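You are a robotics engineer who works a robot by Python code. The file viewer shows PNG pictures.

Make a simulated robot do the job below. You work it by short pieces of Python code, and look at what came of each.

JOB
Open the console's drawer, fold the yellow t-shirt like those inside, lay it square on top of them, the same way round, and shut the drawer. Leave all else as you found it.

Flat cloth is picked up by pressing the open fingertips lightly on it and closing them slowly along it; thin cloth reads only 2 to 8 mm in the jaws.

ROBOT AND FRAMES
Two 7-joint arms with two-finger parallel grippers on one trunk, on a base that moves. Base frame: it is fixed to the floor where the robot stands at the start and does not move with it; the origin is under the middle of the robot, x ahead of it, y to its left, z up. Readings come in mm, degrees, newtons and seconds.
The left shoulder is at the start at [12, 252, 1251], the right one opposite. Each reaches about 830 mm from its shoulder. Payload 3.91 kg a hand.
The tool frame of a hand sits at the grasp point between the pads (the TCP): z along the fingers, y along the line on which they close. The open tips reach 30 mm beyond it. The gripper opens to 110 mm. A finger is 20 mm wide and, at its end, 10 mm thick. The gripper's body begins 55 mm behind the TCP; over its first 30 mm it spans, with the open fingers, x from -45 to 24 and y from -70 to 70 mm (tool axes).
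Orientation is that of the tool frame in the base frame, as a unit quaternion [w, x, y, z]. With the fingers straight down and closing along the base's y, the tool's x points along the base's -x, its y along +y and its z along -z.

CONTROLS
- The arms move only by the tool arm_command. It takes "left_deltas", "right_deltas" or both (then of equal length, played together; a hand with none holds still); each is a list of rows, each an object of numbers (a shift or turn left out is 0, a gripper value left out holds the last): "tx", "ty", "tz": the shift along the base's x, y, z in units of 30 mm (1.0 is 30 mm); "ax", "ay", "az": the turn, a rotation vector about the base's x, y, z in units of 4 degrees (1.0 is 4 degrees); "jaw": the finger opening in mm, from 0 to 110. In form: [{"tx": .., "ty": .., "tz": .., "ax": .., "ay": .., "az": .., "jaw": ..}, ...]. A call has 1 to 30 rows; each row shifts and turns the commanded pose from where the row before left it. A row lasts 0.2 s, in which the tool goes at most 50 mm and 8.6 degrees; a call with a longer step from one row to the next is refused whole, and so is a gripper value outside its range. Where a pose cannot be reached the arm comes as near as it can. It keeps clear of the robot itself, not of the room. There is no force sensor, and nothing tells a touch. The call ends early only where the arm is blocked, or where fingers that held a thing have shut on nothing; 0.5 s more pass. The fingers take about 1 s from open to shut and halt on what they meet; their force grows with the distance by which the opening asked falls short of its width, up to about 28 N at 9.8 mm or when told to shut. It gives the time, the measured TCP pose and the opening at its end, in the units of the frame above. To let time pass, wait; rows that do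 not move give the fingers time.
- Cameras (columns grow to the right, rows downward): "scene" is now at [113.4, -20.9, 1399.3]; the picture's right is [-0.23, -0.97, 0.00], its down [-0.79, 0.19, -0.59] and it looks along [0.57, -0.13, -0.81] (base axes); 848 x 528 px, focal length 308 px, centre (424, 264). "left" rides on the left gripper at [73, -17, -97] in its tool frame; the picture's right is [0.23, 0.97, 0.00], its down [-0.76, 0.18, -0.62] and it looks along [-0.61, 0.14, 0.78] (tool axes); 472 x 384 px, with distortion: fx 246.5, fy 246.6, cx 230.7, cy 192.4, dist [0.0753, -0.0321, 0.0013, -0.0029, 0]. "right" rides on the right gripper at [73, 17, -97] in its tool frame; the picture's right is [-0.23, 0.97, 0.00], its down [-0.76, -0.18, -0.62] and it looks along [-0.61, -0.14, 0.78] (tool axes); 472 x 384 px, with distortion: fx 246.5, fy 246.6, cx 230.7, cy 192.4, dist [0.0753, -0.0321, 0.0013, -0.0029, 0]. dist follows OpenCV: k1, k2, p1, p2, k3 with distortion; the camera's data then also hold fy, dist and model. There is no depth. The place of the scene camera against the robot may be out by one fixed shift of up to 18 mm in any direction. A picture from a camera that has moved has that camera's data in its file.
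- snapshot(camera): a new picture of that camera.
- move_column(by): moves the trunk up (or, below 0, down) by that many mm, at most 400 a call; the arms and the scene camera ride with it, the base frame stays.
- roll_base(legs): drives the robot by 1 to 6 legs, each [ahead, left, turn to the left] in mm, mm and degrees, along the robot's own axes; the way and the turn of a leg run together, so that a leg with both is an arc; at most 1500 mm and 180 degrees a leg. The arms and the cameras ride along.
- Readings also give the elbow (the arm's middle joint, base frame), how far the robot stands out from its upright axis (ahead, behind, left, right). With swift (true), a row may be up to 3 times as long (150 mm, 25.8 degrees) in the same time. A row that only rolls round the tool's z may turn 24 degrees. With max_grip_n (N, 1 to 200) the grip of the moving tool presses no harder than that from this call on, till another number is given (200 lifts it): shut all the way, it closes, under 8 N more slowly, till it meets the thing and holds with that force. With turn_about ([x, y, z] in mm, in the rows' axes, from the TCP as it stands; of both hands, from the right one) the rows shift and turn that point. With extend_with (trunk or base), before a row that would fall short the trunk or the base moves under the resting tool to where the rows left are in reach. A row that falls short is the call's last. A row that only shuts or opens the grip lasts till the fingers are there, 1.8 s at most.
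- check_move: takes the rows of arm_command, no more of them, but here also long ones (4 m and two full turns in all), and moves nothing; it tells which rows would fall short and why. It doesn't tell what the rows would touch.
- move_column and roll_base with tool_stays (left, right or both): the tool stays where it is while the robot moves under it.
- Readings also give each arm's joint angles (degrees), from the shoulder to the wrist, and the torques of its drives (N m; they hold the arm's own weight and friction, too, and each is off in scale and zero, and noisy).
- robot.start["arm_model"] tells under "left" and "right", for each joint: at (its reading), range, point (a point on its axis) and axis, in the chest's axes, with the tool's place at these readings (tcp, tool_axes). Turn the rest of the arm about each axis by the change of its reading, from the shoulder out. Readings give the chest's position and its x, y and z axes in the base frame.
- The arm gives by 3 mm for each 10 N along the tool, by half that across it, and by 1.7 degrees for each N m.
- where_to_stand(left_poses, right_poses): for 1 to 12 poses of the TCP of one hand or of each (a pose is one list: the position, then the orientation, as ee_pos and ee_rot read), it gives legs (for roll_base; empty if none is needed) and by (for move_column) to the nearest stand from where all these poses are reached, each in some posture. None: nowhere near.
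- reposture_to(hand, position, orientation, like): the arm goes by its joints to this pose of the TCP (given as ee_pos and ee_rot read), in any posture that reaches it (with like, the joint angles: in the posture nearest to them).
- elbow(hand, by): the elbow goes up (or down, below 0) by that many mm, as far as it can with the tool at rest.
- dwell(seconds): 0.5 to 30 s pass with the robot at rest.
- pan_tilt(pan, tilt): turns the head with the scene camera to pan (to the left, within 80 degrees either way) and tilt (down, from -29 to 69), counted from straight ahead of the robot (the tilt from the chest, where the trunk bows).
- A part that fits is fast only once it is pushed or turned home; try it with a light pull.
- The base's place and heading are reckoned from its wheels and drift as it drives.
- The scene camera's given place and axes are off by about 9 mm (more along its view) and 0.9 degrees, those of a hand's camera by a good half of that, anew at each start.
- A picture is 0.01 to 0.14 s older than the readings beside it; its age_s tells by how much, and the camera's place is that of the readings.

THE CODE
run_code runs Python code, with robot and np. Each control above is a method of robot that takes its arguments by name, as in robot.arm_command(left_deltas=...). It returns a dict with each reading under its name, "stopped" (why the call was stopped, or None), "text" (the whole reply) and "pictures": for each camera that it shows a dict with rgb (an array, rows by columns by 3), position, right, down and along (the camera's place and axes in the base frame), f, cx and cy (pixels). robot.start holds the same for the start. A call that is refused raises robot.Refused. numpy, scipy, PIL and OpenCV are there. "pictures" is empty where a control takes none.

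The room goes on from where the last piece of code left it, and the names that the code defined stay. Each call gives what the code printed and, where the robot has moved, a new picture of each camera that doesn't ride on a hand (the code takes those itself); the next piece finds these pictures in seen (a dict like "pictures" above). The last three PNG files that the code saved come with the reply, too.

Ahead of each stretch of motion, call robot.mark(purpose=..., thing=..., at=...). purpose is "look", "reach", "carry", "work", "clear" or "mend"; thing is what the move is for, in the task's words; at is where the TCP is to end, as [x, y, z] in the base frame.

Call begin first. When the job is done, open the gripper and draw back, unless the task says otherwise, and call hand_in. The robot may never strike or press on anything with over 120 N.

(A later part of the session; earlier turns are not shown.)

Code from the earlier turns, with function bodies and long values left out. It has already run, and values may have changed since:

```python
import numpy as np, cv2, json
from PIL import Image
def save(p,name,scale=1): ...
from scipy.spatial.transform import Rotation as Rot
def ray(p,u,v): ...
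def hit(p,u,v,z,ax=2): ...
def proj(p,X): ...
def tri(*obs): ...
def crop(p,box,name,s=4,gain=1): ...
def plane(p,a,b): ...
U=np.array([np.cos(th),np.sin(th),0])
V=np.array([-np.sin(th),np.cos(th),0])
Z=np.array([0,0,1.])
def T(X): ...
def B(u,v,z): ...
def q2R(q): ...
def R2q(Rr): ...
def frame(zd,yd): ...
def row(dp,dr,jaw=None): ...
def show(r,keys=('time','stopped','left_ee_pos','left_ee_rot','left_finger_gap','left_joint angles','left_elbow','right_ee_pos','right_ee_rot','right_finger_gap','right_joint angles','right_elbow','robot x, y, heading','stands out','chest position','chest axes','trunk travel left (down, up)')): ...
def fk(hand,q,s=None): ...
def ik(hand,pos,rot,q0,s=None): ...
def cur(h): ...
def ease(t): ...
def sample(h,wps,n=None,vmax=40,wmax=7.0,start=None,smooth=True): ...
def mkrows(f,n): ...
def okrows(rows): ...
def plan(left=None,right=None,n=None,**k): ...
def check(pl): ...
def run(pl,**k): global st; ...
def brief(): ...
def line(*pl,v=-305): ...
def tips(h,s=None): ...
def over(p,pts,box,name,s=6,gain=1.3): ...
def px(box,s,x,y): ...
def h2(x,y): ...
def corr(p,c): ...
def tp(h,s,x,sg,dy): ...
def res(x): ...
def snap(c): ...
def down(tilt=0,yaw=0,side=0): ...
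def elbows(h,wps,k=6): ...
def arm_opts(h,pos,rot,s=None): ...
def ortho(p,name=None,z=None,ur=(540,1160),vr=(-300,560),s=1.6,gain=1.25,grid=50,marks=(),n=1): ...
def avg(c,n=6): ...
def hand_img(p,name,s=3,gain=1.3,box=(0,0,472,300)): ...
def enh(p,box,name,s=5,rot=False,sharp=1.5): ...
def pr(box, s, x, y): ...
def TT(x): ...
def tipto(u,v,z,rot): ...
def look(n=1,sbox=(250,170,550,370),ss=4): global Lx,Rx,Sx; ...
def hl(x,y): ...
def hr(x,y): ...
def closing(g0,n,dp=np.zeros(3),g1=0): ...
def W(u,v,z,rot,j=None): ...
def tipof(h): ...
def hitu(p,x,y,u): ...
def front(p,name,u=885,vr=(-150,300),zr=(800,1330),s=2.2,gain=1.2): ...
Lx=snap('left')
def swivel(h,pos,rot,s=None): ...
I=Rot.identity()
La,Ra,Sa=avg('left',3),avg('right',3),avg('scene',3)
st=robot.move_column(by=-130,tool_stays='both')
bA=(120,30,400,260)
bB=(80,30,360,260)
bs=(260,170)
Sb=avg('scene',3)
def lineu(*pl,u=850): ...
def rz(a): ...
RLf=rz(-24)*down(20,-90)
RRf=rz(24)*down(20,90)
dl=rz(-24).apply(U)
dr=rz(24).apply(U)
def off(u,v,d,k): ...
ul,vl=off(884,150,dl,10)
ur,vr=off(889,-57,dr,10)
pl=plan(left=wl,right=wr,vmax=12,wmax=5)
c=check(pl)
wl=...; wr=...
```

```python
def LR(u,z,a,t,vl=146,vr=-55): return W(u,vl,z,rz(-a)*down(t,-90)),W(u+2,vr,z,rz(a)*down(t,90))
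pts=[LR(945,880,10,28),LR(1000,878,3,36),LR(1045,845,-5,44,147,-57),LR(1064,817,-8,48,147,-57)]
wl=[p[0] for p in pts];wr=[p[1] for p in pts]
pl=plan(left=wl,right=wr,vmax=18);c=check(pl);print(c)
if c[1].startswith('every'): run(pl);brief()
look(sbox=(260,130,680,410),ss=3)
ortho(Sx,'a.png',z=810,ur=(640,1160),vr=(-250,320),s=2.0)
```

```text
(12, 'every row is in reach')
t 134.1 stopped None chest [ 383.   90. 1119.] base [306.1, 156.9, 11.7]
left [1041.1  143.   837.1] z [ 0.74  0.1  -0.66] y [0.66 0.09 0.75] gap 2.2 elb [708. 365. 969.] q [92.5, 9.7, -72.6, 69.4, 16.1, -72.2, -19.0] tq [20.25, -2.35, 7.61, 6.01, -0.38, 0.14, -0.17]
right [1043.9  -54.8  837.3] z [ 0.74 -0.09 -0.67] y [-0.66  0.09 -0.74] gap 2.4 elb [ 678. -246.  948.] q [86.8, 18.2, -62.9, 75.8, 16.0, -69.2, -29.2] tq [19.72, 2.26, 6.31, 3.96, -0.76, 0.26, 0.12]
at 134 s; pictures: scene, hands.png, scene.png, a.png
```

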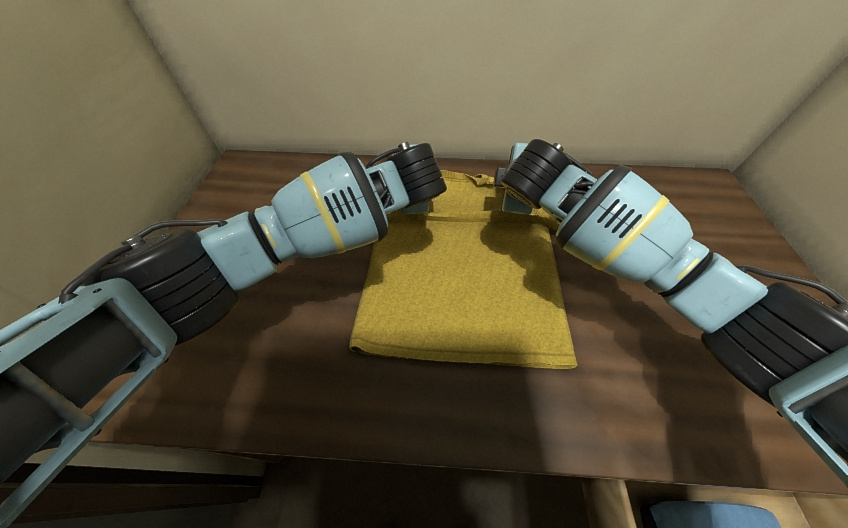

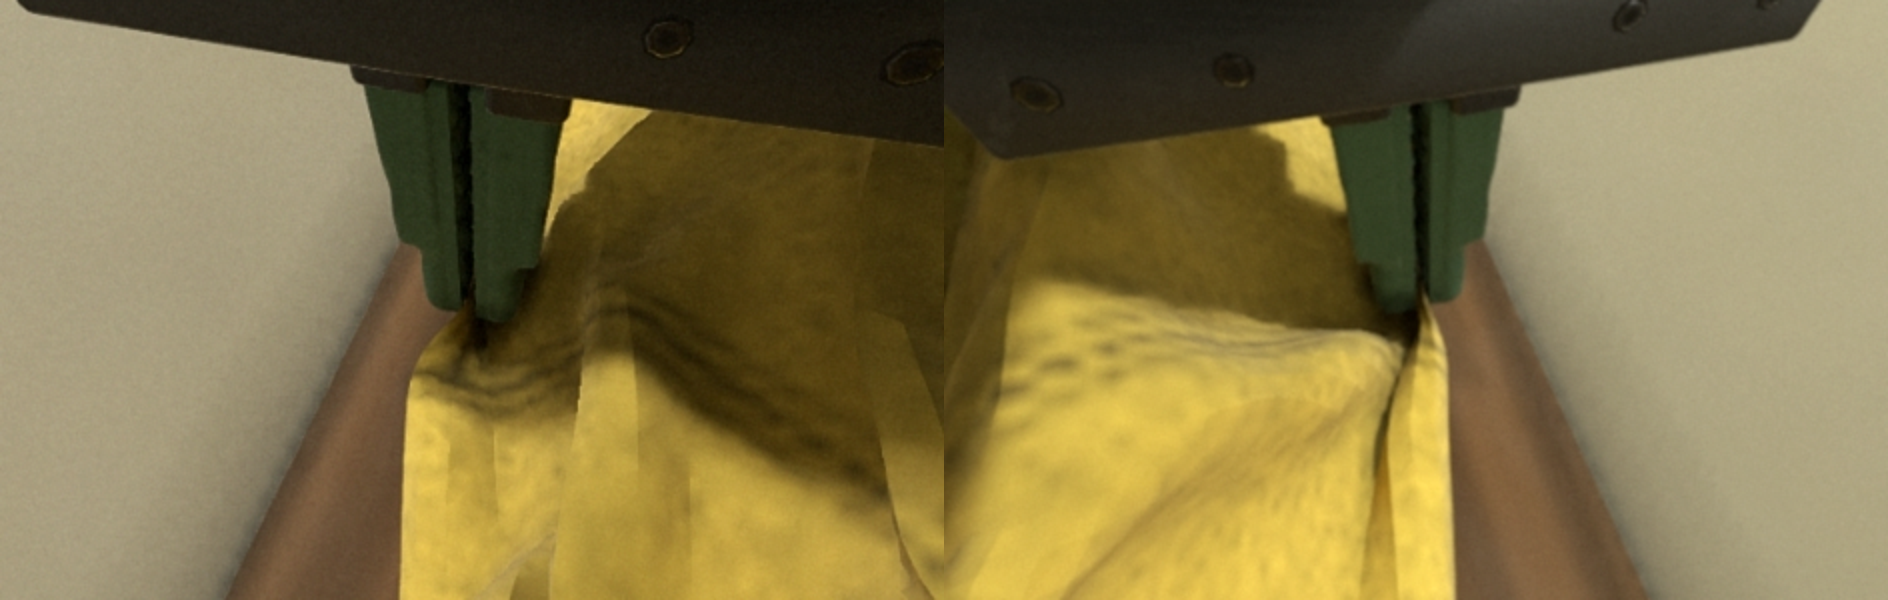

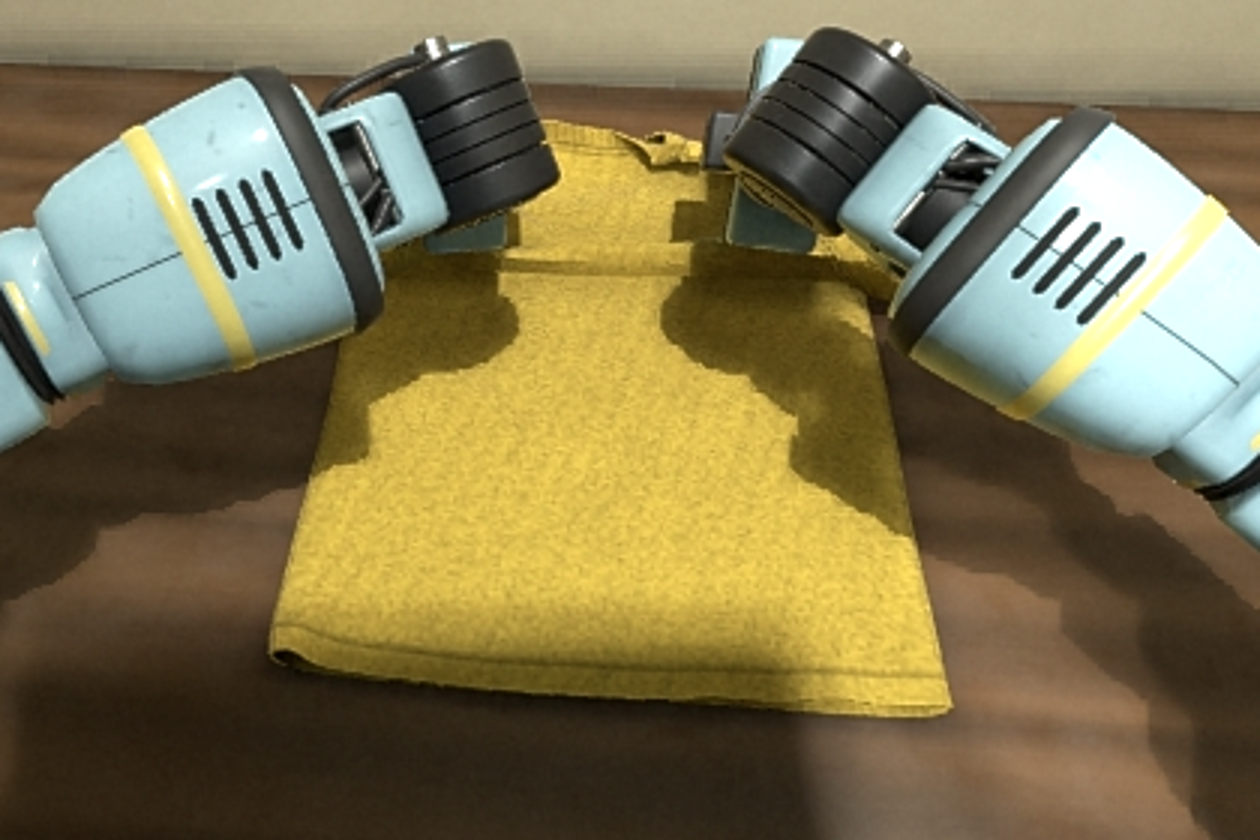

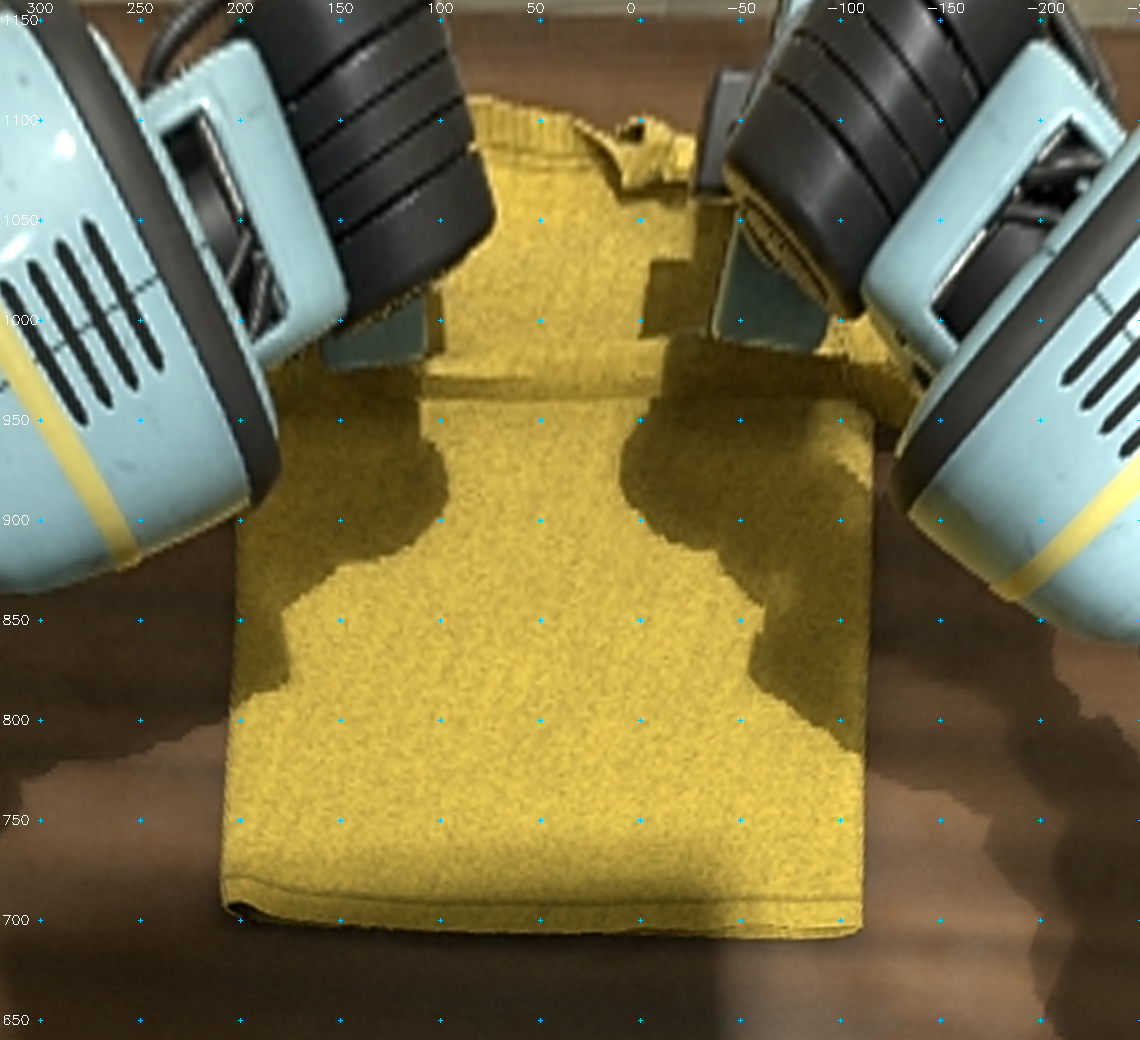

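```python
robot.mark(purpose='clear',thing="yellow t-shirt's shoulders",at=list(B(960,290,930)))
run({'left_deltas':[row(2*U+2*Z,I,14),row(3*U+5*Z,I,26),row(2*U+10*Z,I,30)],'right_deltas':[row(2*U+2*Z,I,14),row(3*U+5*Z,I,26),row(2*U+10*Z,I,30)]})
wl=[W(1060,165,885,down(42,-80),34),W(960,330,905,down(25,-45,-15),44)];wr=[W(1060,-75,885,down(42,80),34),W(960,-240,905,down(25,45,15),44)]
pl=plan(left=wl,right=wr);c=check(pl);print(c);elbows('left',wl,3);elbows('right',wr,3)
```

```text
(10, 'every row is in reach')
   left [1049.  143.  854.] [ 94.   9. -71.  68.  18. -73. -21.] 0.0 elb [712. 360. 978.]
   left [1028.  190.  916.] [ 95.  19. -60.  80.  34. -81. -21.] 0.0 elb [709. 418. 993.]
   left [994. 255. 928.] [ 90.  28. -50.  90.  45. -87. -12.] 0.0 elb [684. 473. 981.]
   left [947. 337. 931.] [ 82.  40. -37.  98.  58. -89.  -3.] 0.0 elb [635. 539. 968.]
   right [1051.  -55.  854.] [ 89.  18. -62.  75.  17. -70. -31.] 0.0 elb [ 683. -243.  957.]
   right [1027.  -99.  916.] [ 90.  25. -51.  83.  36. -80. -31.] 0.0 elb [ 677. -287.  976.]
   right [ 992. -163.  928.] [ 86.  33. -41.  89.  47. -86. -23.] 0.0 elb [ 650. -331.  971.]
   right [ 947. -247.  931.] [ 79.  43. -29.  92.  61. -89. -17.] 0.0 elb [ 603. -383.  967.]
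at 135 s; pictures: scene
```

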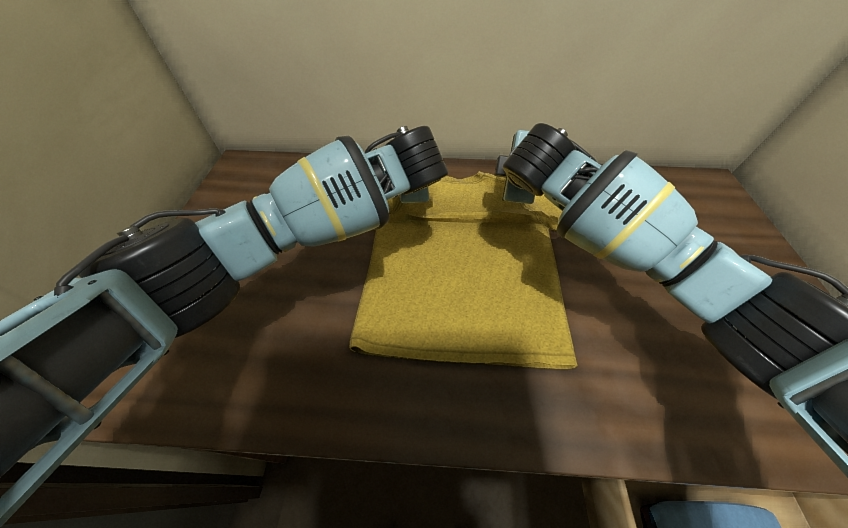

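```python
wl=[W(1060,165,885,down(42,-80),34),W(965,305,905,down(25,-40,-12),44)];wr=[W(1060,-75,885,down(42,80),34),W(965,-225,905,down(25,40,12),44)]
robot.mark(purpose='reach',thing="yellow t-shirt's sleeves",at=list(wl[-1][0]))
run(plan(left=wl,right=wr));brief()
look(2,sbox=(260,130,680,410),ss=3)
ortho(Sx,'a.png',z=810,ur=(640,1160),vr=(-250,320),s=2.2)
```

```text
t 138.0 stopped None chest [ 384.   90. 1120.] base [306.1, 156.9, 11.7]
left [951.8 311.  931.5] z [ 0.43 -0.19 -0.88] y [0.58 0.81 0.11] gap 43.7 elb [650. 516. 966.] q [83.5, 35.8, -39.3, 98.1, 53.3, -92.1, 3.4] tq [18.27, 1.55, 7.56, 5.23, -0.02, 0.32, -0.15]
right [ 952.  -230.7  931. ] z [ 0.42  0.19 -0.89] y [-0.58  0.81 -0.11] gap 45.1 elb [ 613. -373.  968.] q [80.6, 41.1, -31.7, 92.5, 57.7, -90.8, -9.9] tq [17.43, 6.39, 5.75, 3.16, -0.23, 0.29, 0.2]
at 138 s; pictures: scene, hands.png, scene.png, a.png
```

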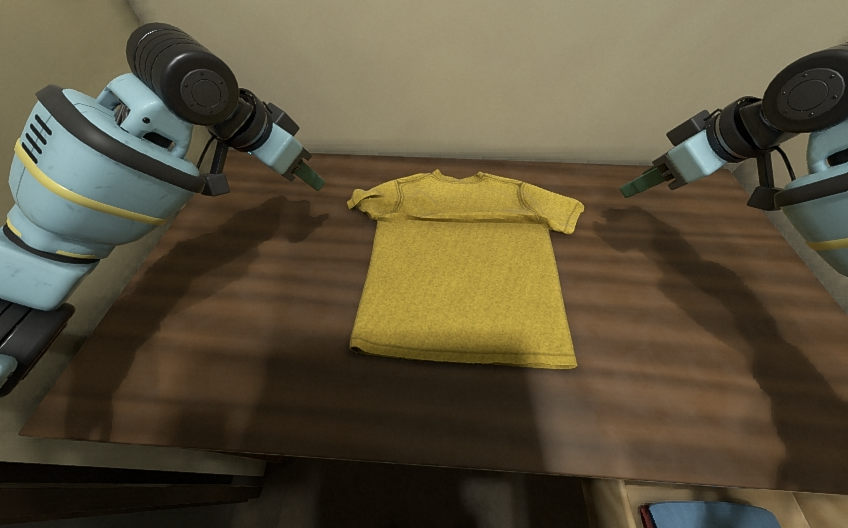

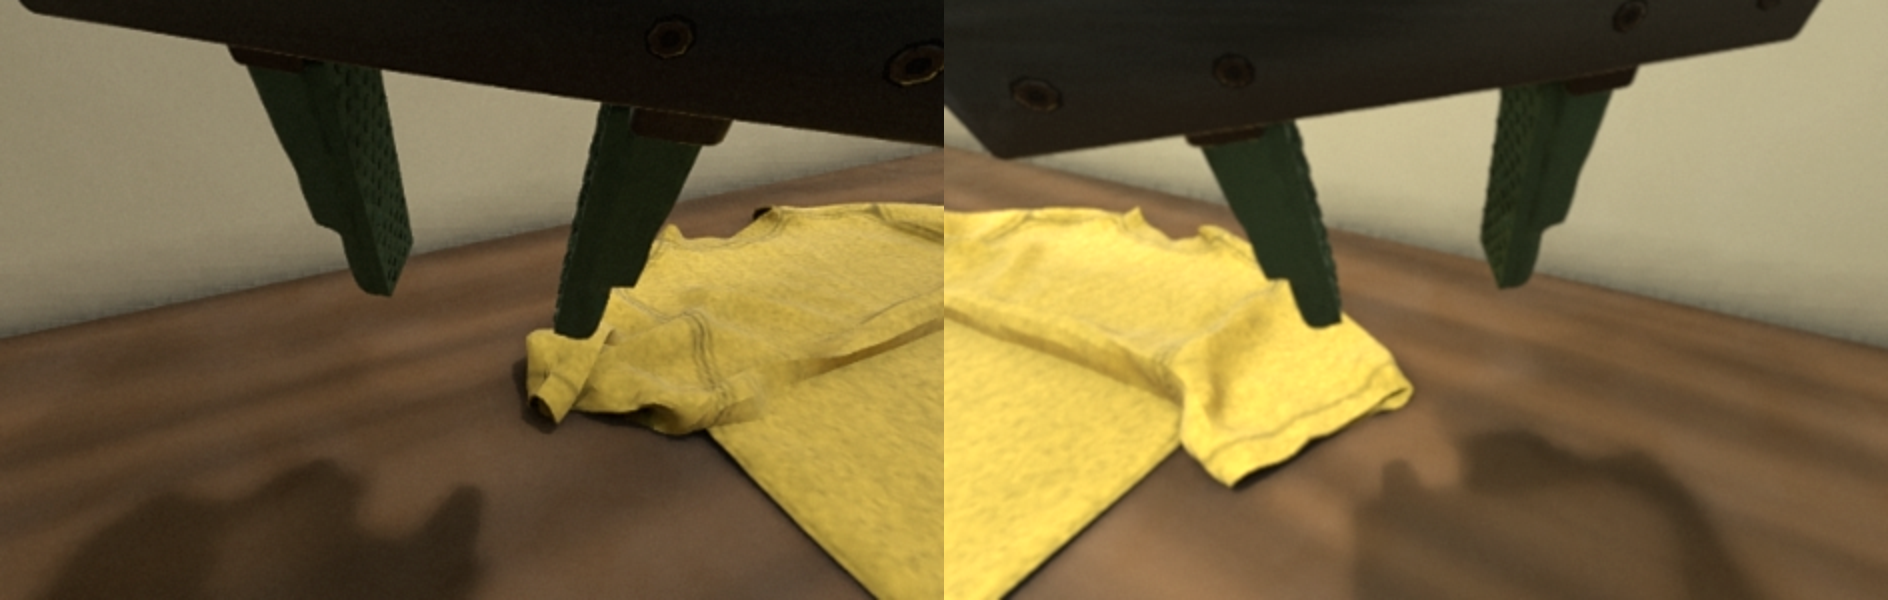

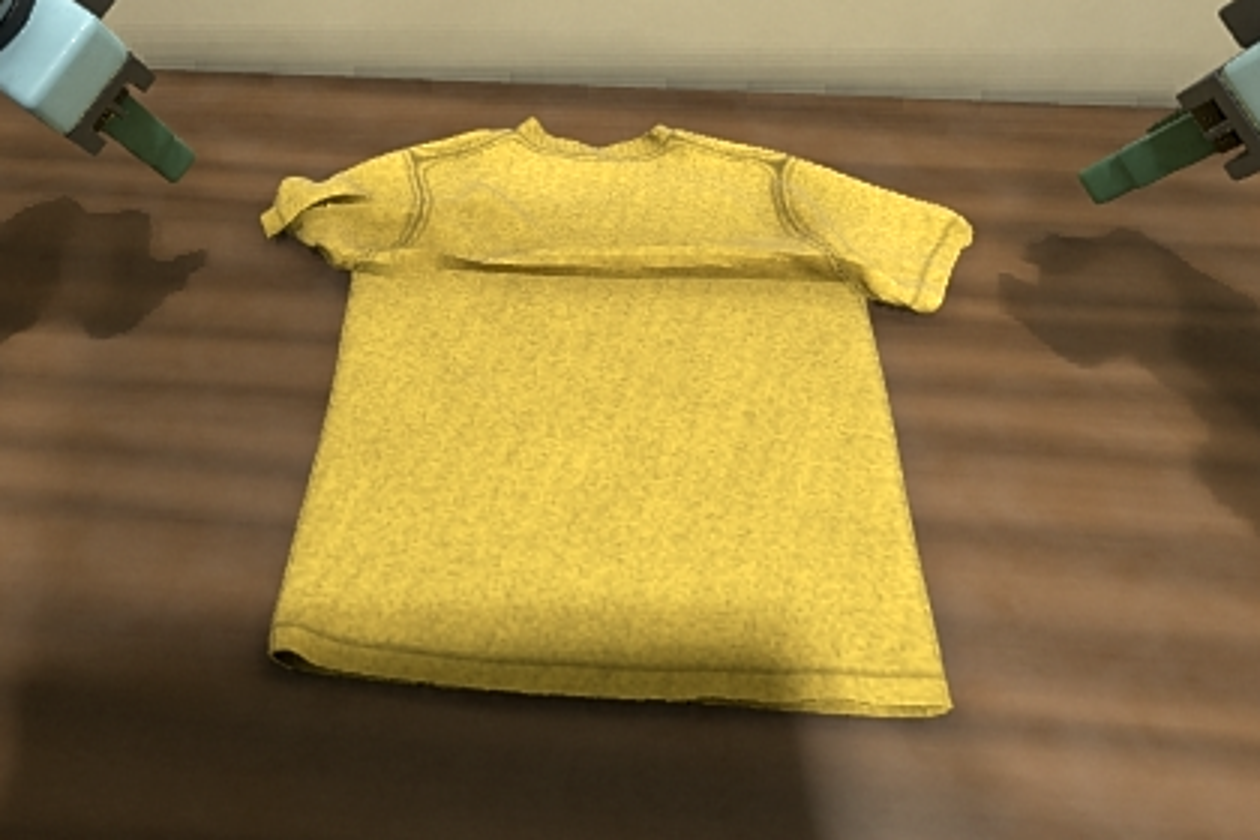

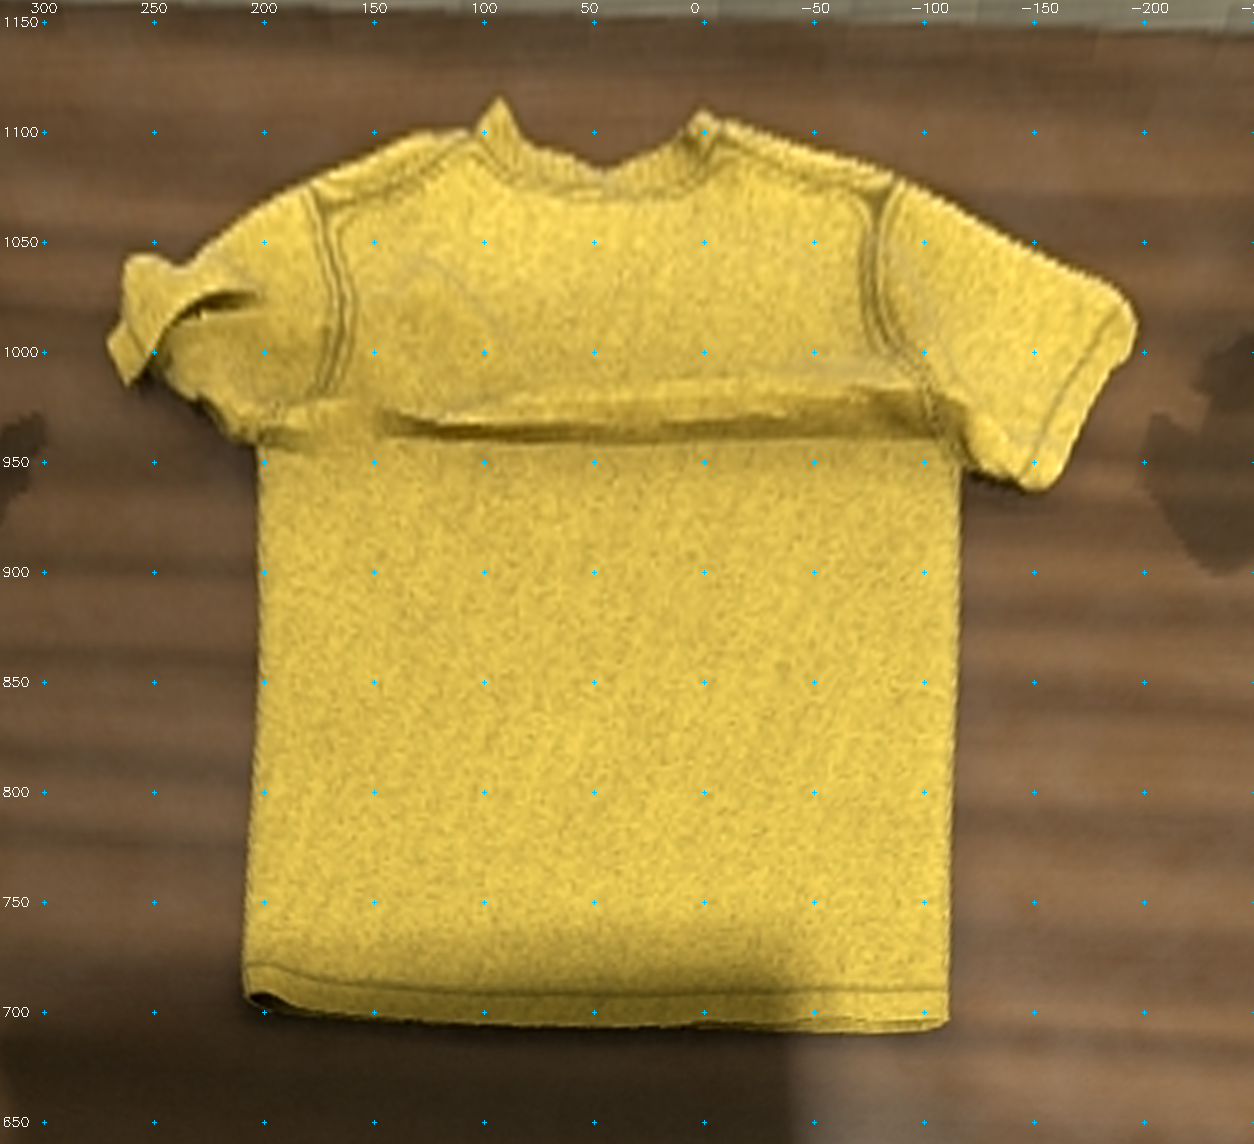

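```python
Sf,Lf,Rf=avg('scene',3),avg('left',3),avg('right',3)
bA=(80,60,230,170);bB=(220,40,400,170);bs=(335,165)
enh(Lf,bA,'a.png',8,True,.8);enh(Rf,bB,'b.png',7,True,.8);enh(Sf,(335,165,435,235),'c.png',12,False,.8)
```

```text
at 138 s; pictures: a.png, b.png, c.png
```

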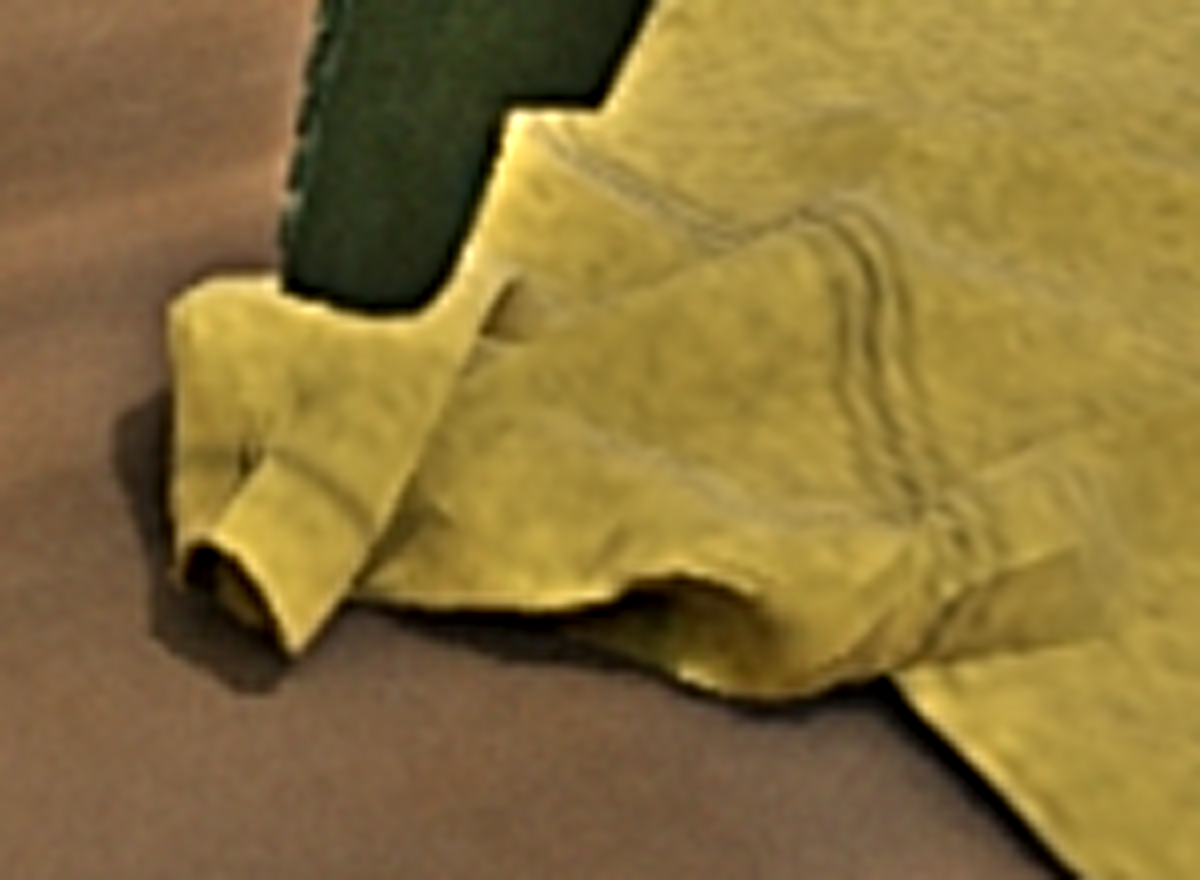

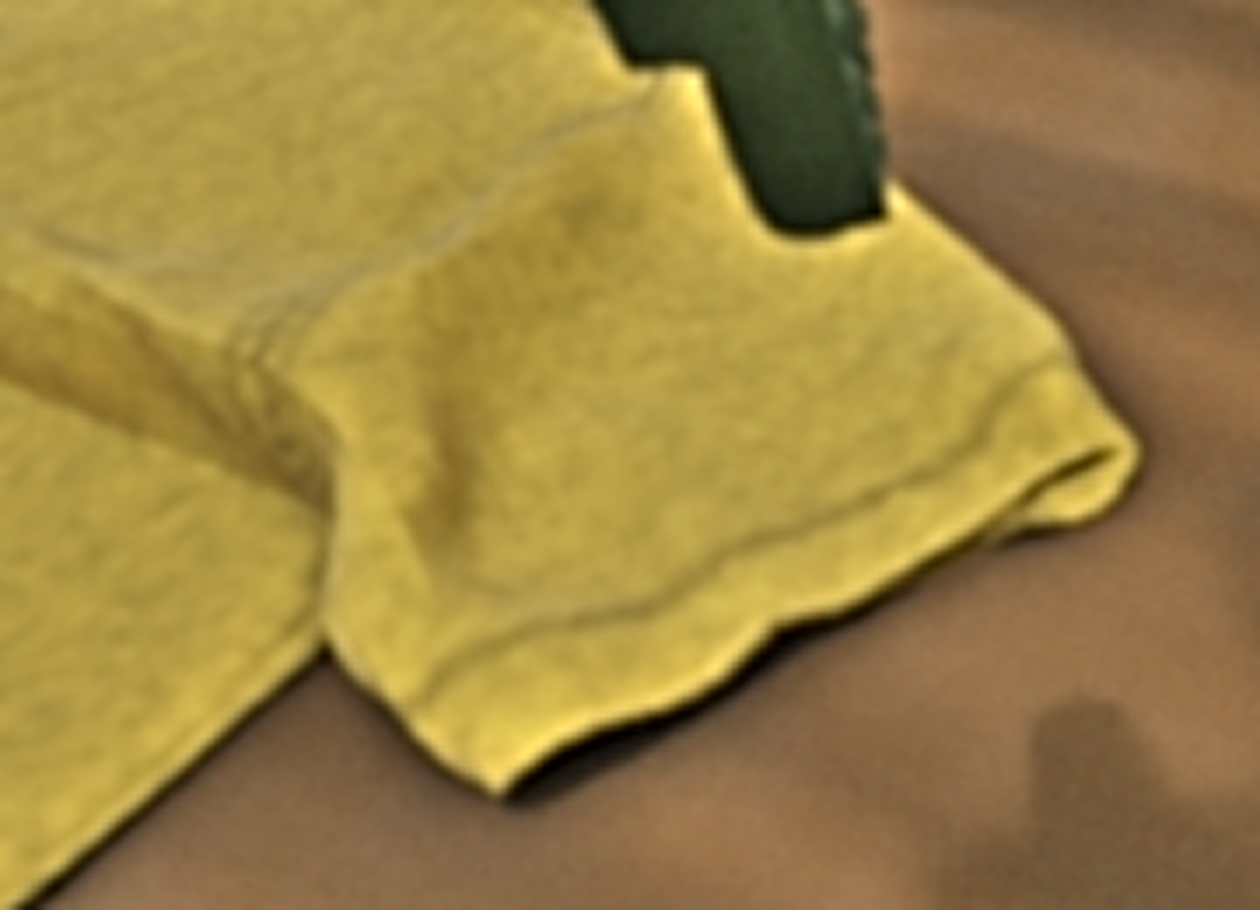

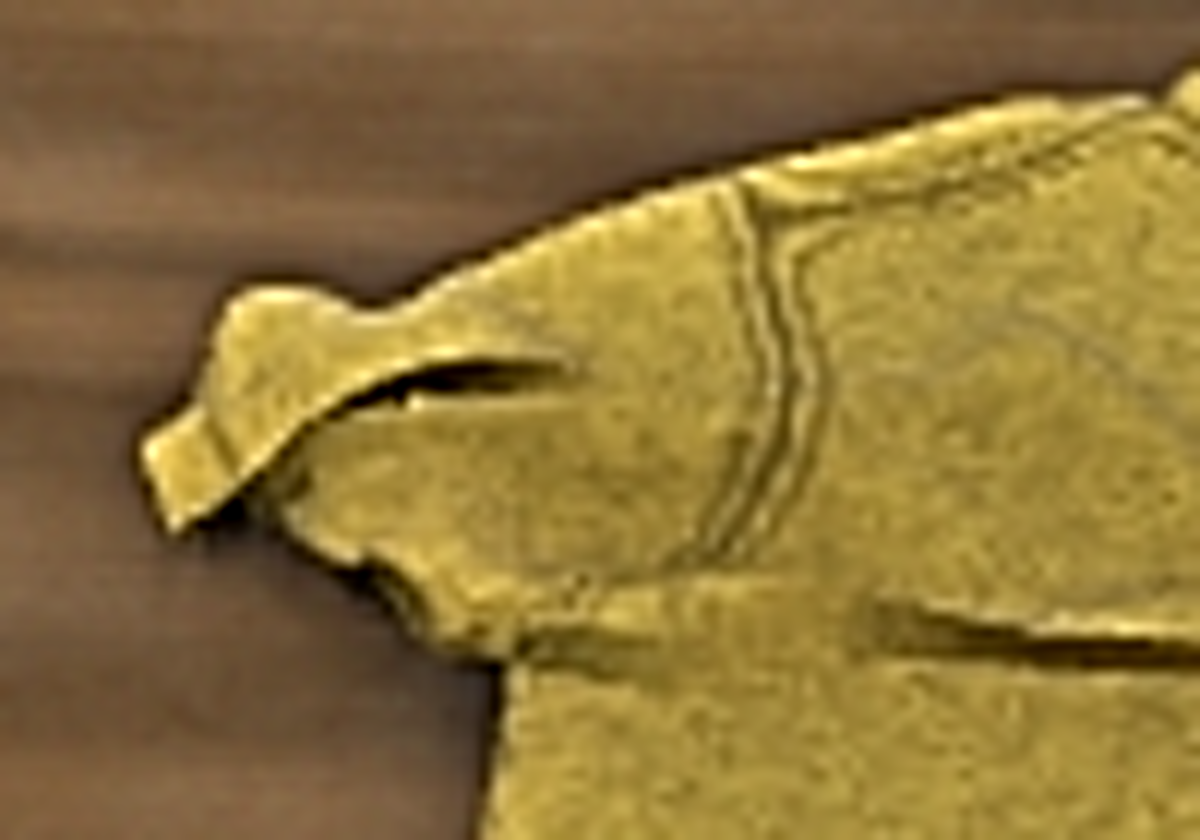

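```python
print('Lcuff tip',TT(tri((Lf,*pr(bA,8,292,657)),(Sf,*px(bs,12,175,530)))),TT(tri((Lf,*pr(bA,8,205,545)),(Sf,*px(bs,12,143,450)))),TT(tri((Lf,*pr(bA,8,215,280)),(Sf,*px(bs,12,280,287)))))
print('Rcuff',TT(tri((Rf,*pr(bB,7,1138,452)),(Sf,*px((260,130),3,972,235)))),TT(tri((Rf,*pr(bB,7,500,797)),(Sf,*px((260,130),3,930,313)))))
RRs=rz(-28)*down(15,0,4);RLh=down(0,0,5)
wl=[W(860,130,920,down(10,-20,-8),40),W(713,-101,870,RLh,32),W(713,-101,826,RLh,32)]
wr=[W(1000,-190,860,RRs,34),W(1003,-180,828,RRs,34)]
pl=plan(left=wl,right=wr);c=check(pl);print(c);elbows('left',wl,4);elbows('right',wr,2)
```

```text
Lcuff tip (array([984.1, 261.2, 813.1]), [1.4, 1.4]) (array([993.5, 266.5, 821.8]), [1.5, 1.5]) (array([1023.9,  248.1,  829.7]), [1.2, 1.2])
Rcuff (array([1015.4, -199.8,  804.5]), [2.8, 2.8]) (array([ 942.6, -156.2,  804.8]), [0.7, 0.7])
(18, "left hand would fall short: row 14, 15, 16 (row 14: the arm would meet the robot's body; short by 5.0 mm and 1.0 degrees; no clear posture reaches the last pose from here; it does with the base -71.0 mm ahead and -71.0 to the left; it does with the tool turned by [-15.0, -3.0, 0.0] degrees about the base axes; with extend_with the robot looks for a place from which the rows are in reach)")
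   left [952. 311. 932.] [ 83.  36. -39.  98.  53. -92.   3.] 0.0 elb [651. 516. 966.]
   left [889. 195. 947.] [  87.   21.  -44.  102.   53. -110.   31.] 0.0 elb [690. 436. 962.]
   left [819.  73. 947.] [  94.    6.  -56.   99.   58. -115.   60.] 0.0 elb [715. 347. 984.]
   left [737. -65. 926.] [  97.  -16.  -68.   83.   59. -115.   82.] 0.0 elb [ 697.  218. 1005.]
   left [ 713. -104.  856.] [  96.  -22.  -78.   70.   62. -106.   88.] 0.0 elb [ 678.  183. 1000.]
   right [ 952. -231.  931.] [ 81.  41. -32.  92.  58. -91. -10.] 0.0 elb [ 614. -373.  968.]
   right [ 976. -218.  920.] [ 84.  32. -33.  85.  45. -98.  23.] 0.0 elb [ 648. -329.  965.]
   right [ 995. -178.  857.] [ 84.  21. -35.  72.  33. -99.  50.] 0.0 elb [ 669. -269.  949.]
at 138 s; pictures: scene
```

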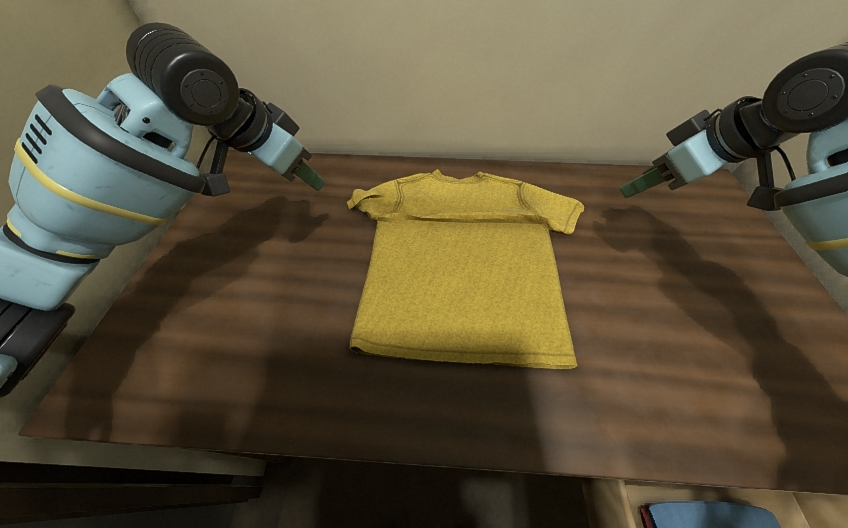

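```python
for t,s_,yw in ((0,0,0),(-12,0,0),(-20,0,0),(0,-6,0),(-12,-4,0),(10,-5,0)):
    Rt=down(t,yw,s_)
    wl=[W(850,110,900,down(5,-20,-15),40),W(713,-101,850,Rt,32),W(713,-101,805,Rt,32)]
    print(t,s_,check(plan(left=wl))[1][:170])
```

```text
0 0 every row is in reach
-12 0 left hand would fall short: row 16 (row 16: the arm would meet the robot's body; short by 9.0 mm and 2.0 degrees; no clear posture reaches the last pose from here; it doe
-20 0 left hand would fall short: row 15, 16 (row 15: the arm would meet the robot's body; short by 7.0 mm and 2.0 degrees; no clear posture reaches the last pose from here; it
0 -6 every row is in reach
-12 -4 every row is in reach
10 -5 every row is in reach
at 138 s; pictures: scene
```

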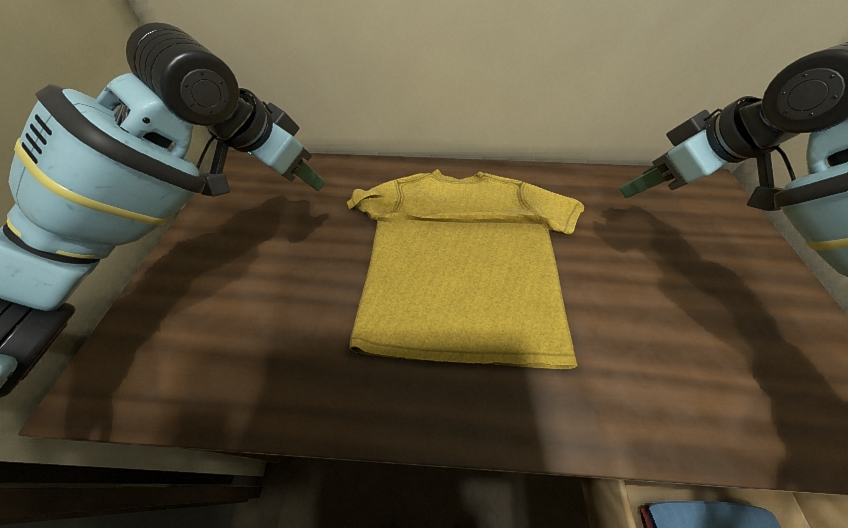

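```python
RLh=down(0,0,-1)
wl=[W(850,110,900,down(5,-20,-15),40),W(716,-98,848,RLh,32),W(713,-101,824,RLh,32)]
wr=[W(1000,-190,860,RRs,34),W(1003,-180,826,RRs,34)]
pl=plan(left=wl,right=wr);c=check(pl);print(c)
robot.mark(purpose='reach',thing="yellow t-shirt's right cuff and hem corner",at=list(wl[-1][0]))
if c[1].startswith('every'): run(pl);brief()
print(tipof('left'),tipof('right'))
look(sbox=(300,130,720,410),ss=3)
a=ortho(Lx,z=807,ur=(660,780),vr=(-170,-30),s=5,gain=1.2,grid=20,marks=[tuple(tipof('left')[:2])]);b=ortho(Rx,z=807,ur=(940,1060),vr=(-250,-110),s=5,gain=1,grid=20,marks=[tuple(tipof('right')[:2])])
Image.fromarray(np.hstack([a,b])).save('a.png')
```

```text
(16, 'every row is in reach')
t 141.7 stopped None chest [ 383.   90. 1120.] base [306.1, 156.9, 11.7]
left [ 713.4 -100.9  853.7] z [-0.   -0.02 -1.  ] y [ 0.    1.   -0.02] gap 31.7 elb [ 698.  210. 1016.] q [100.8, -17.1, -83.5, 76.3, 70.4, -95.8, 92.1] tq [15.71, -5.21, 8.71, 4.79, 0.24, 0.01, -0.15]
right [ 995.1 -177.2  855.3] z [ 0.26 -0.06 -0.96] y [0.46 0.88 0.07] gap 33.1 elb [ 670. -269.  948.] q [84.1, 20.6, -35.0, 71.7, 33.5, -98.8, 50.0] tq [19.54, 3.69, 4.29, 4.89, -0.46, -0.01, 0.23]
[ 713.2268691  -101.59490963  823.70731971] [1002.79098369 -179.08355219  826.36084243]
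at 142 s; pictures: scene, hands.png, scene.png, a.png
```

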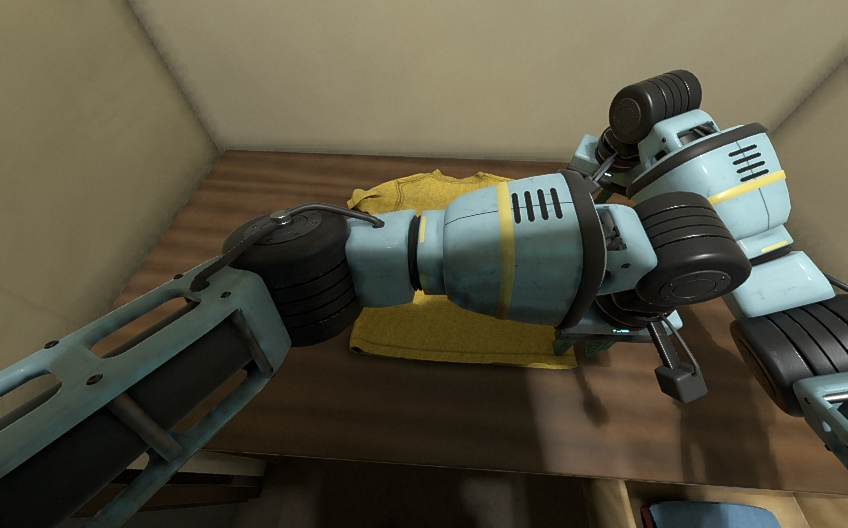

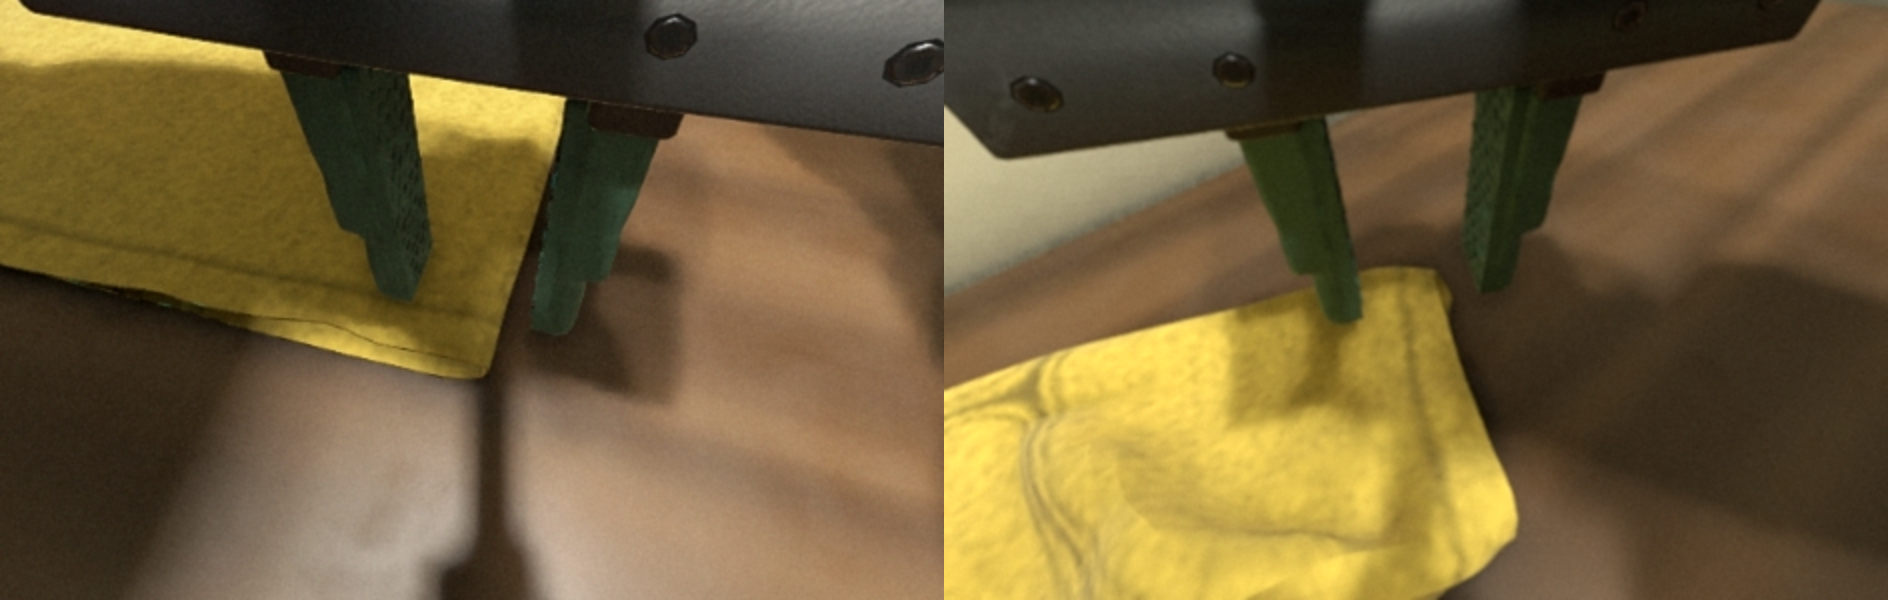

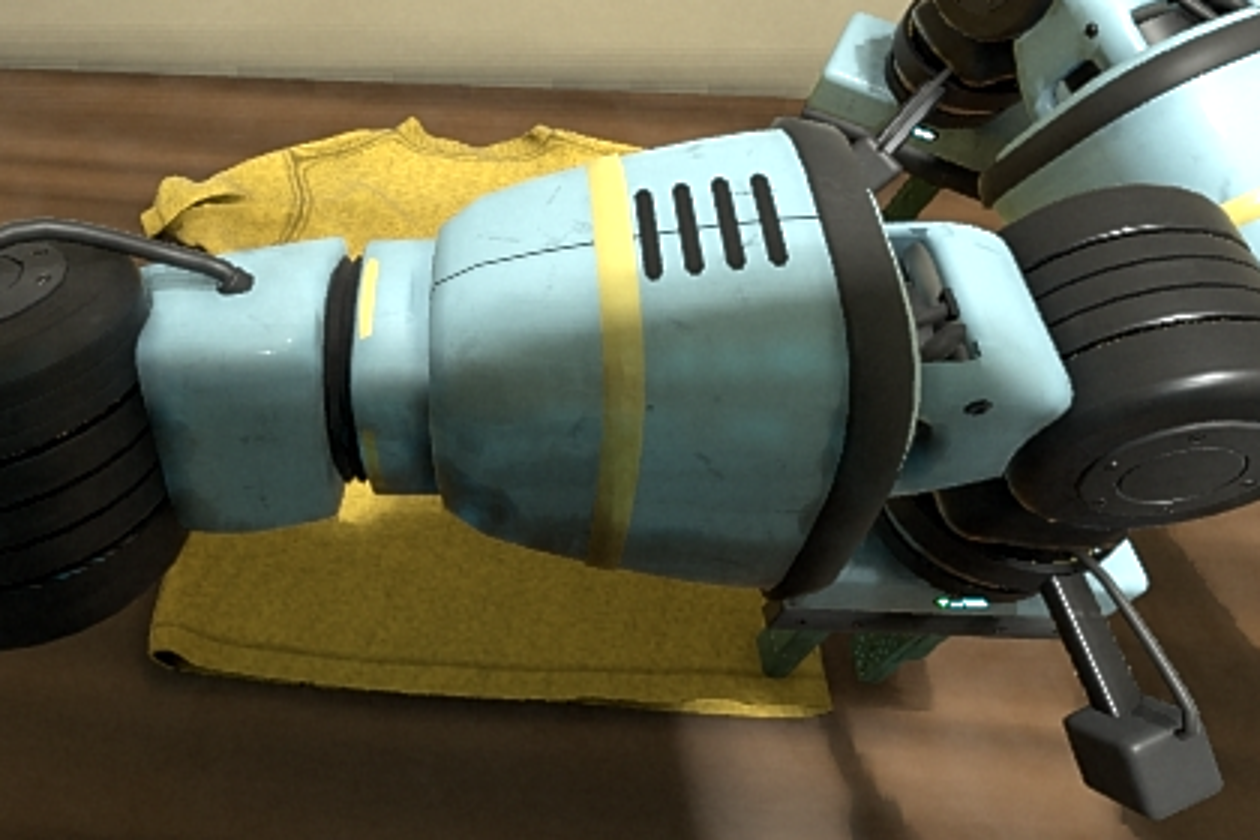

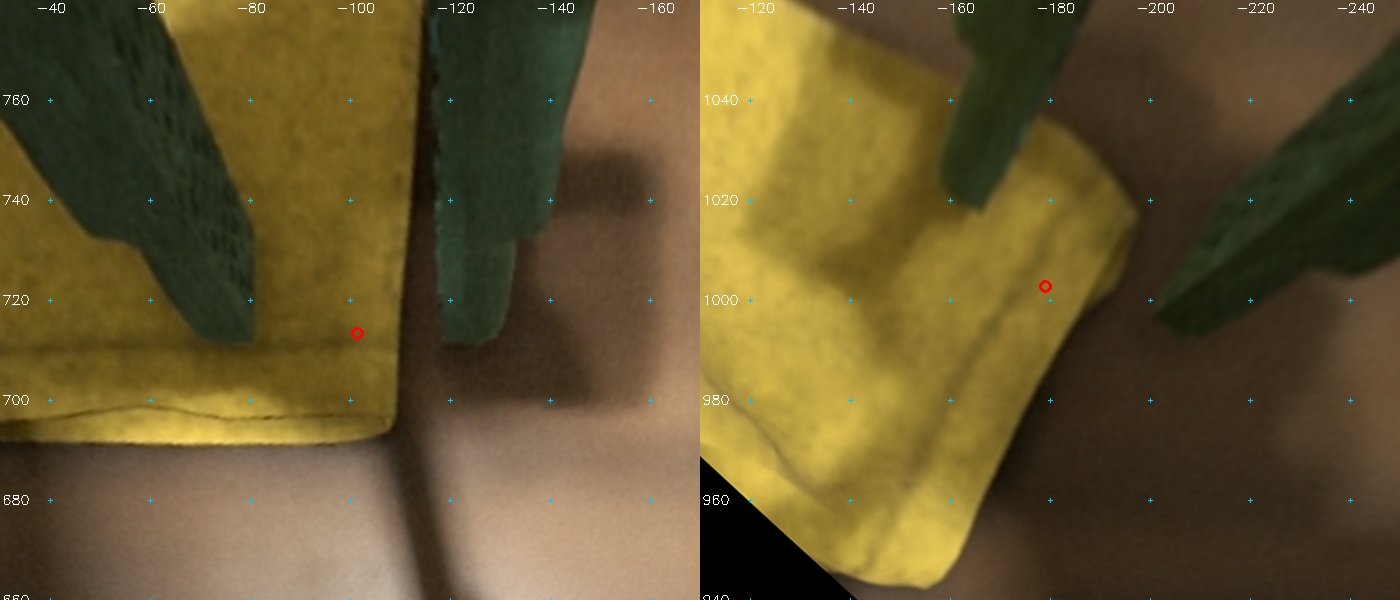

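```python
wl=[W(710,-100,802,RLh)];wr=[W(1006,-184,804.5,RRs)]
run(plan(left=wl,right=wr,vmax=8));brief();print(tipof('left'),tipof('right'))
Lx=snap('left');Rx=snap('right');hand_img(Lx,'a.png',2,1.3);hand_img(Rx,'b.png',2,1.1)
```

```text
t 143.0 stopped None chest [ 383.   90. 1120.] base [306.1, 156.9, 11.7]
left [710.1 -99.6 834.9] z [ 0.   -0.01 -1.  ] y [ 0.    1.   -0.01] gap 31.7 elb [ 695.  211. 1007.] q [99.1, -17.1, -85.3, 76.3, 68.6, -94.8, 92.4] tq [13.21, -6.13, 6.32, 4.34, 0.61, 0.03, -0.11]
right [ 998.1 -182.9  833.8] z [ 0.26 -0.06 -0.96] y [0.47 0.88 0.07] gap 33.1 elb [ 665. -268.  942.] q [82.9, 20.5, -35.1, 69.4, 32.7, -95.7, 49.4] tq [20.17, 4.19, 4.61, 5.11, -0.21, 0.19, 0.11]
[710.22033509 -99.91462741 804.9020401 ] [1005.78873964 -184.86716323  804.85786415]
at 143 s; pictures: scene, a.png, b.png
```

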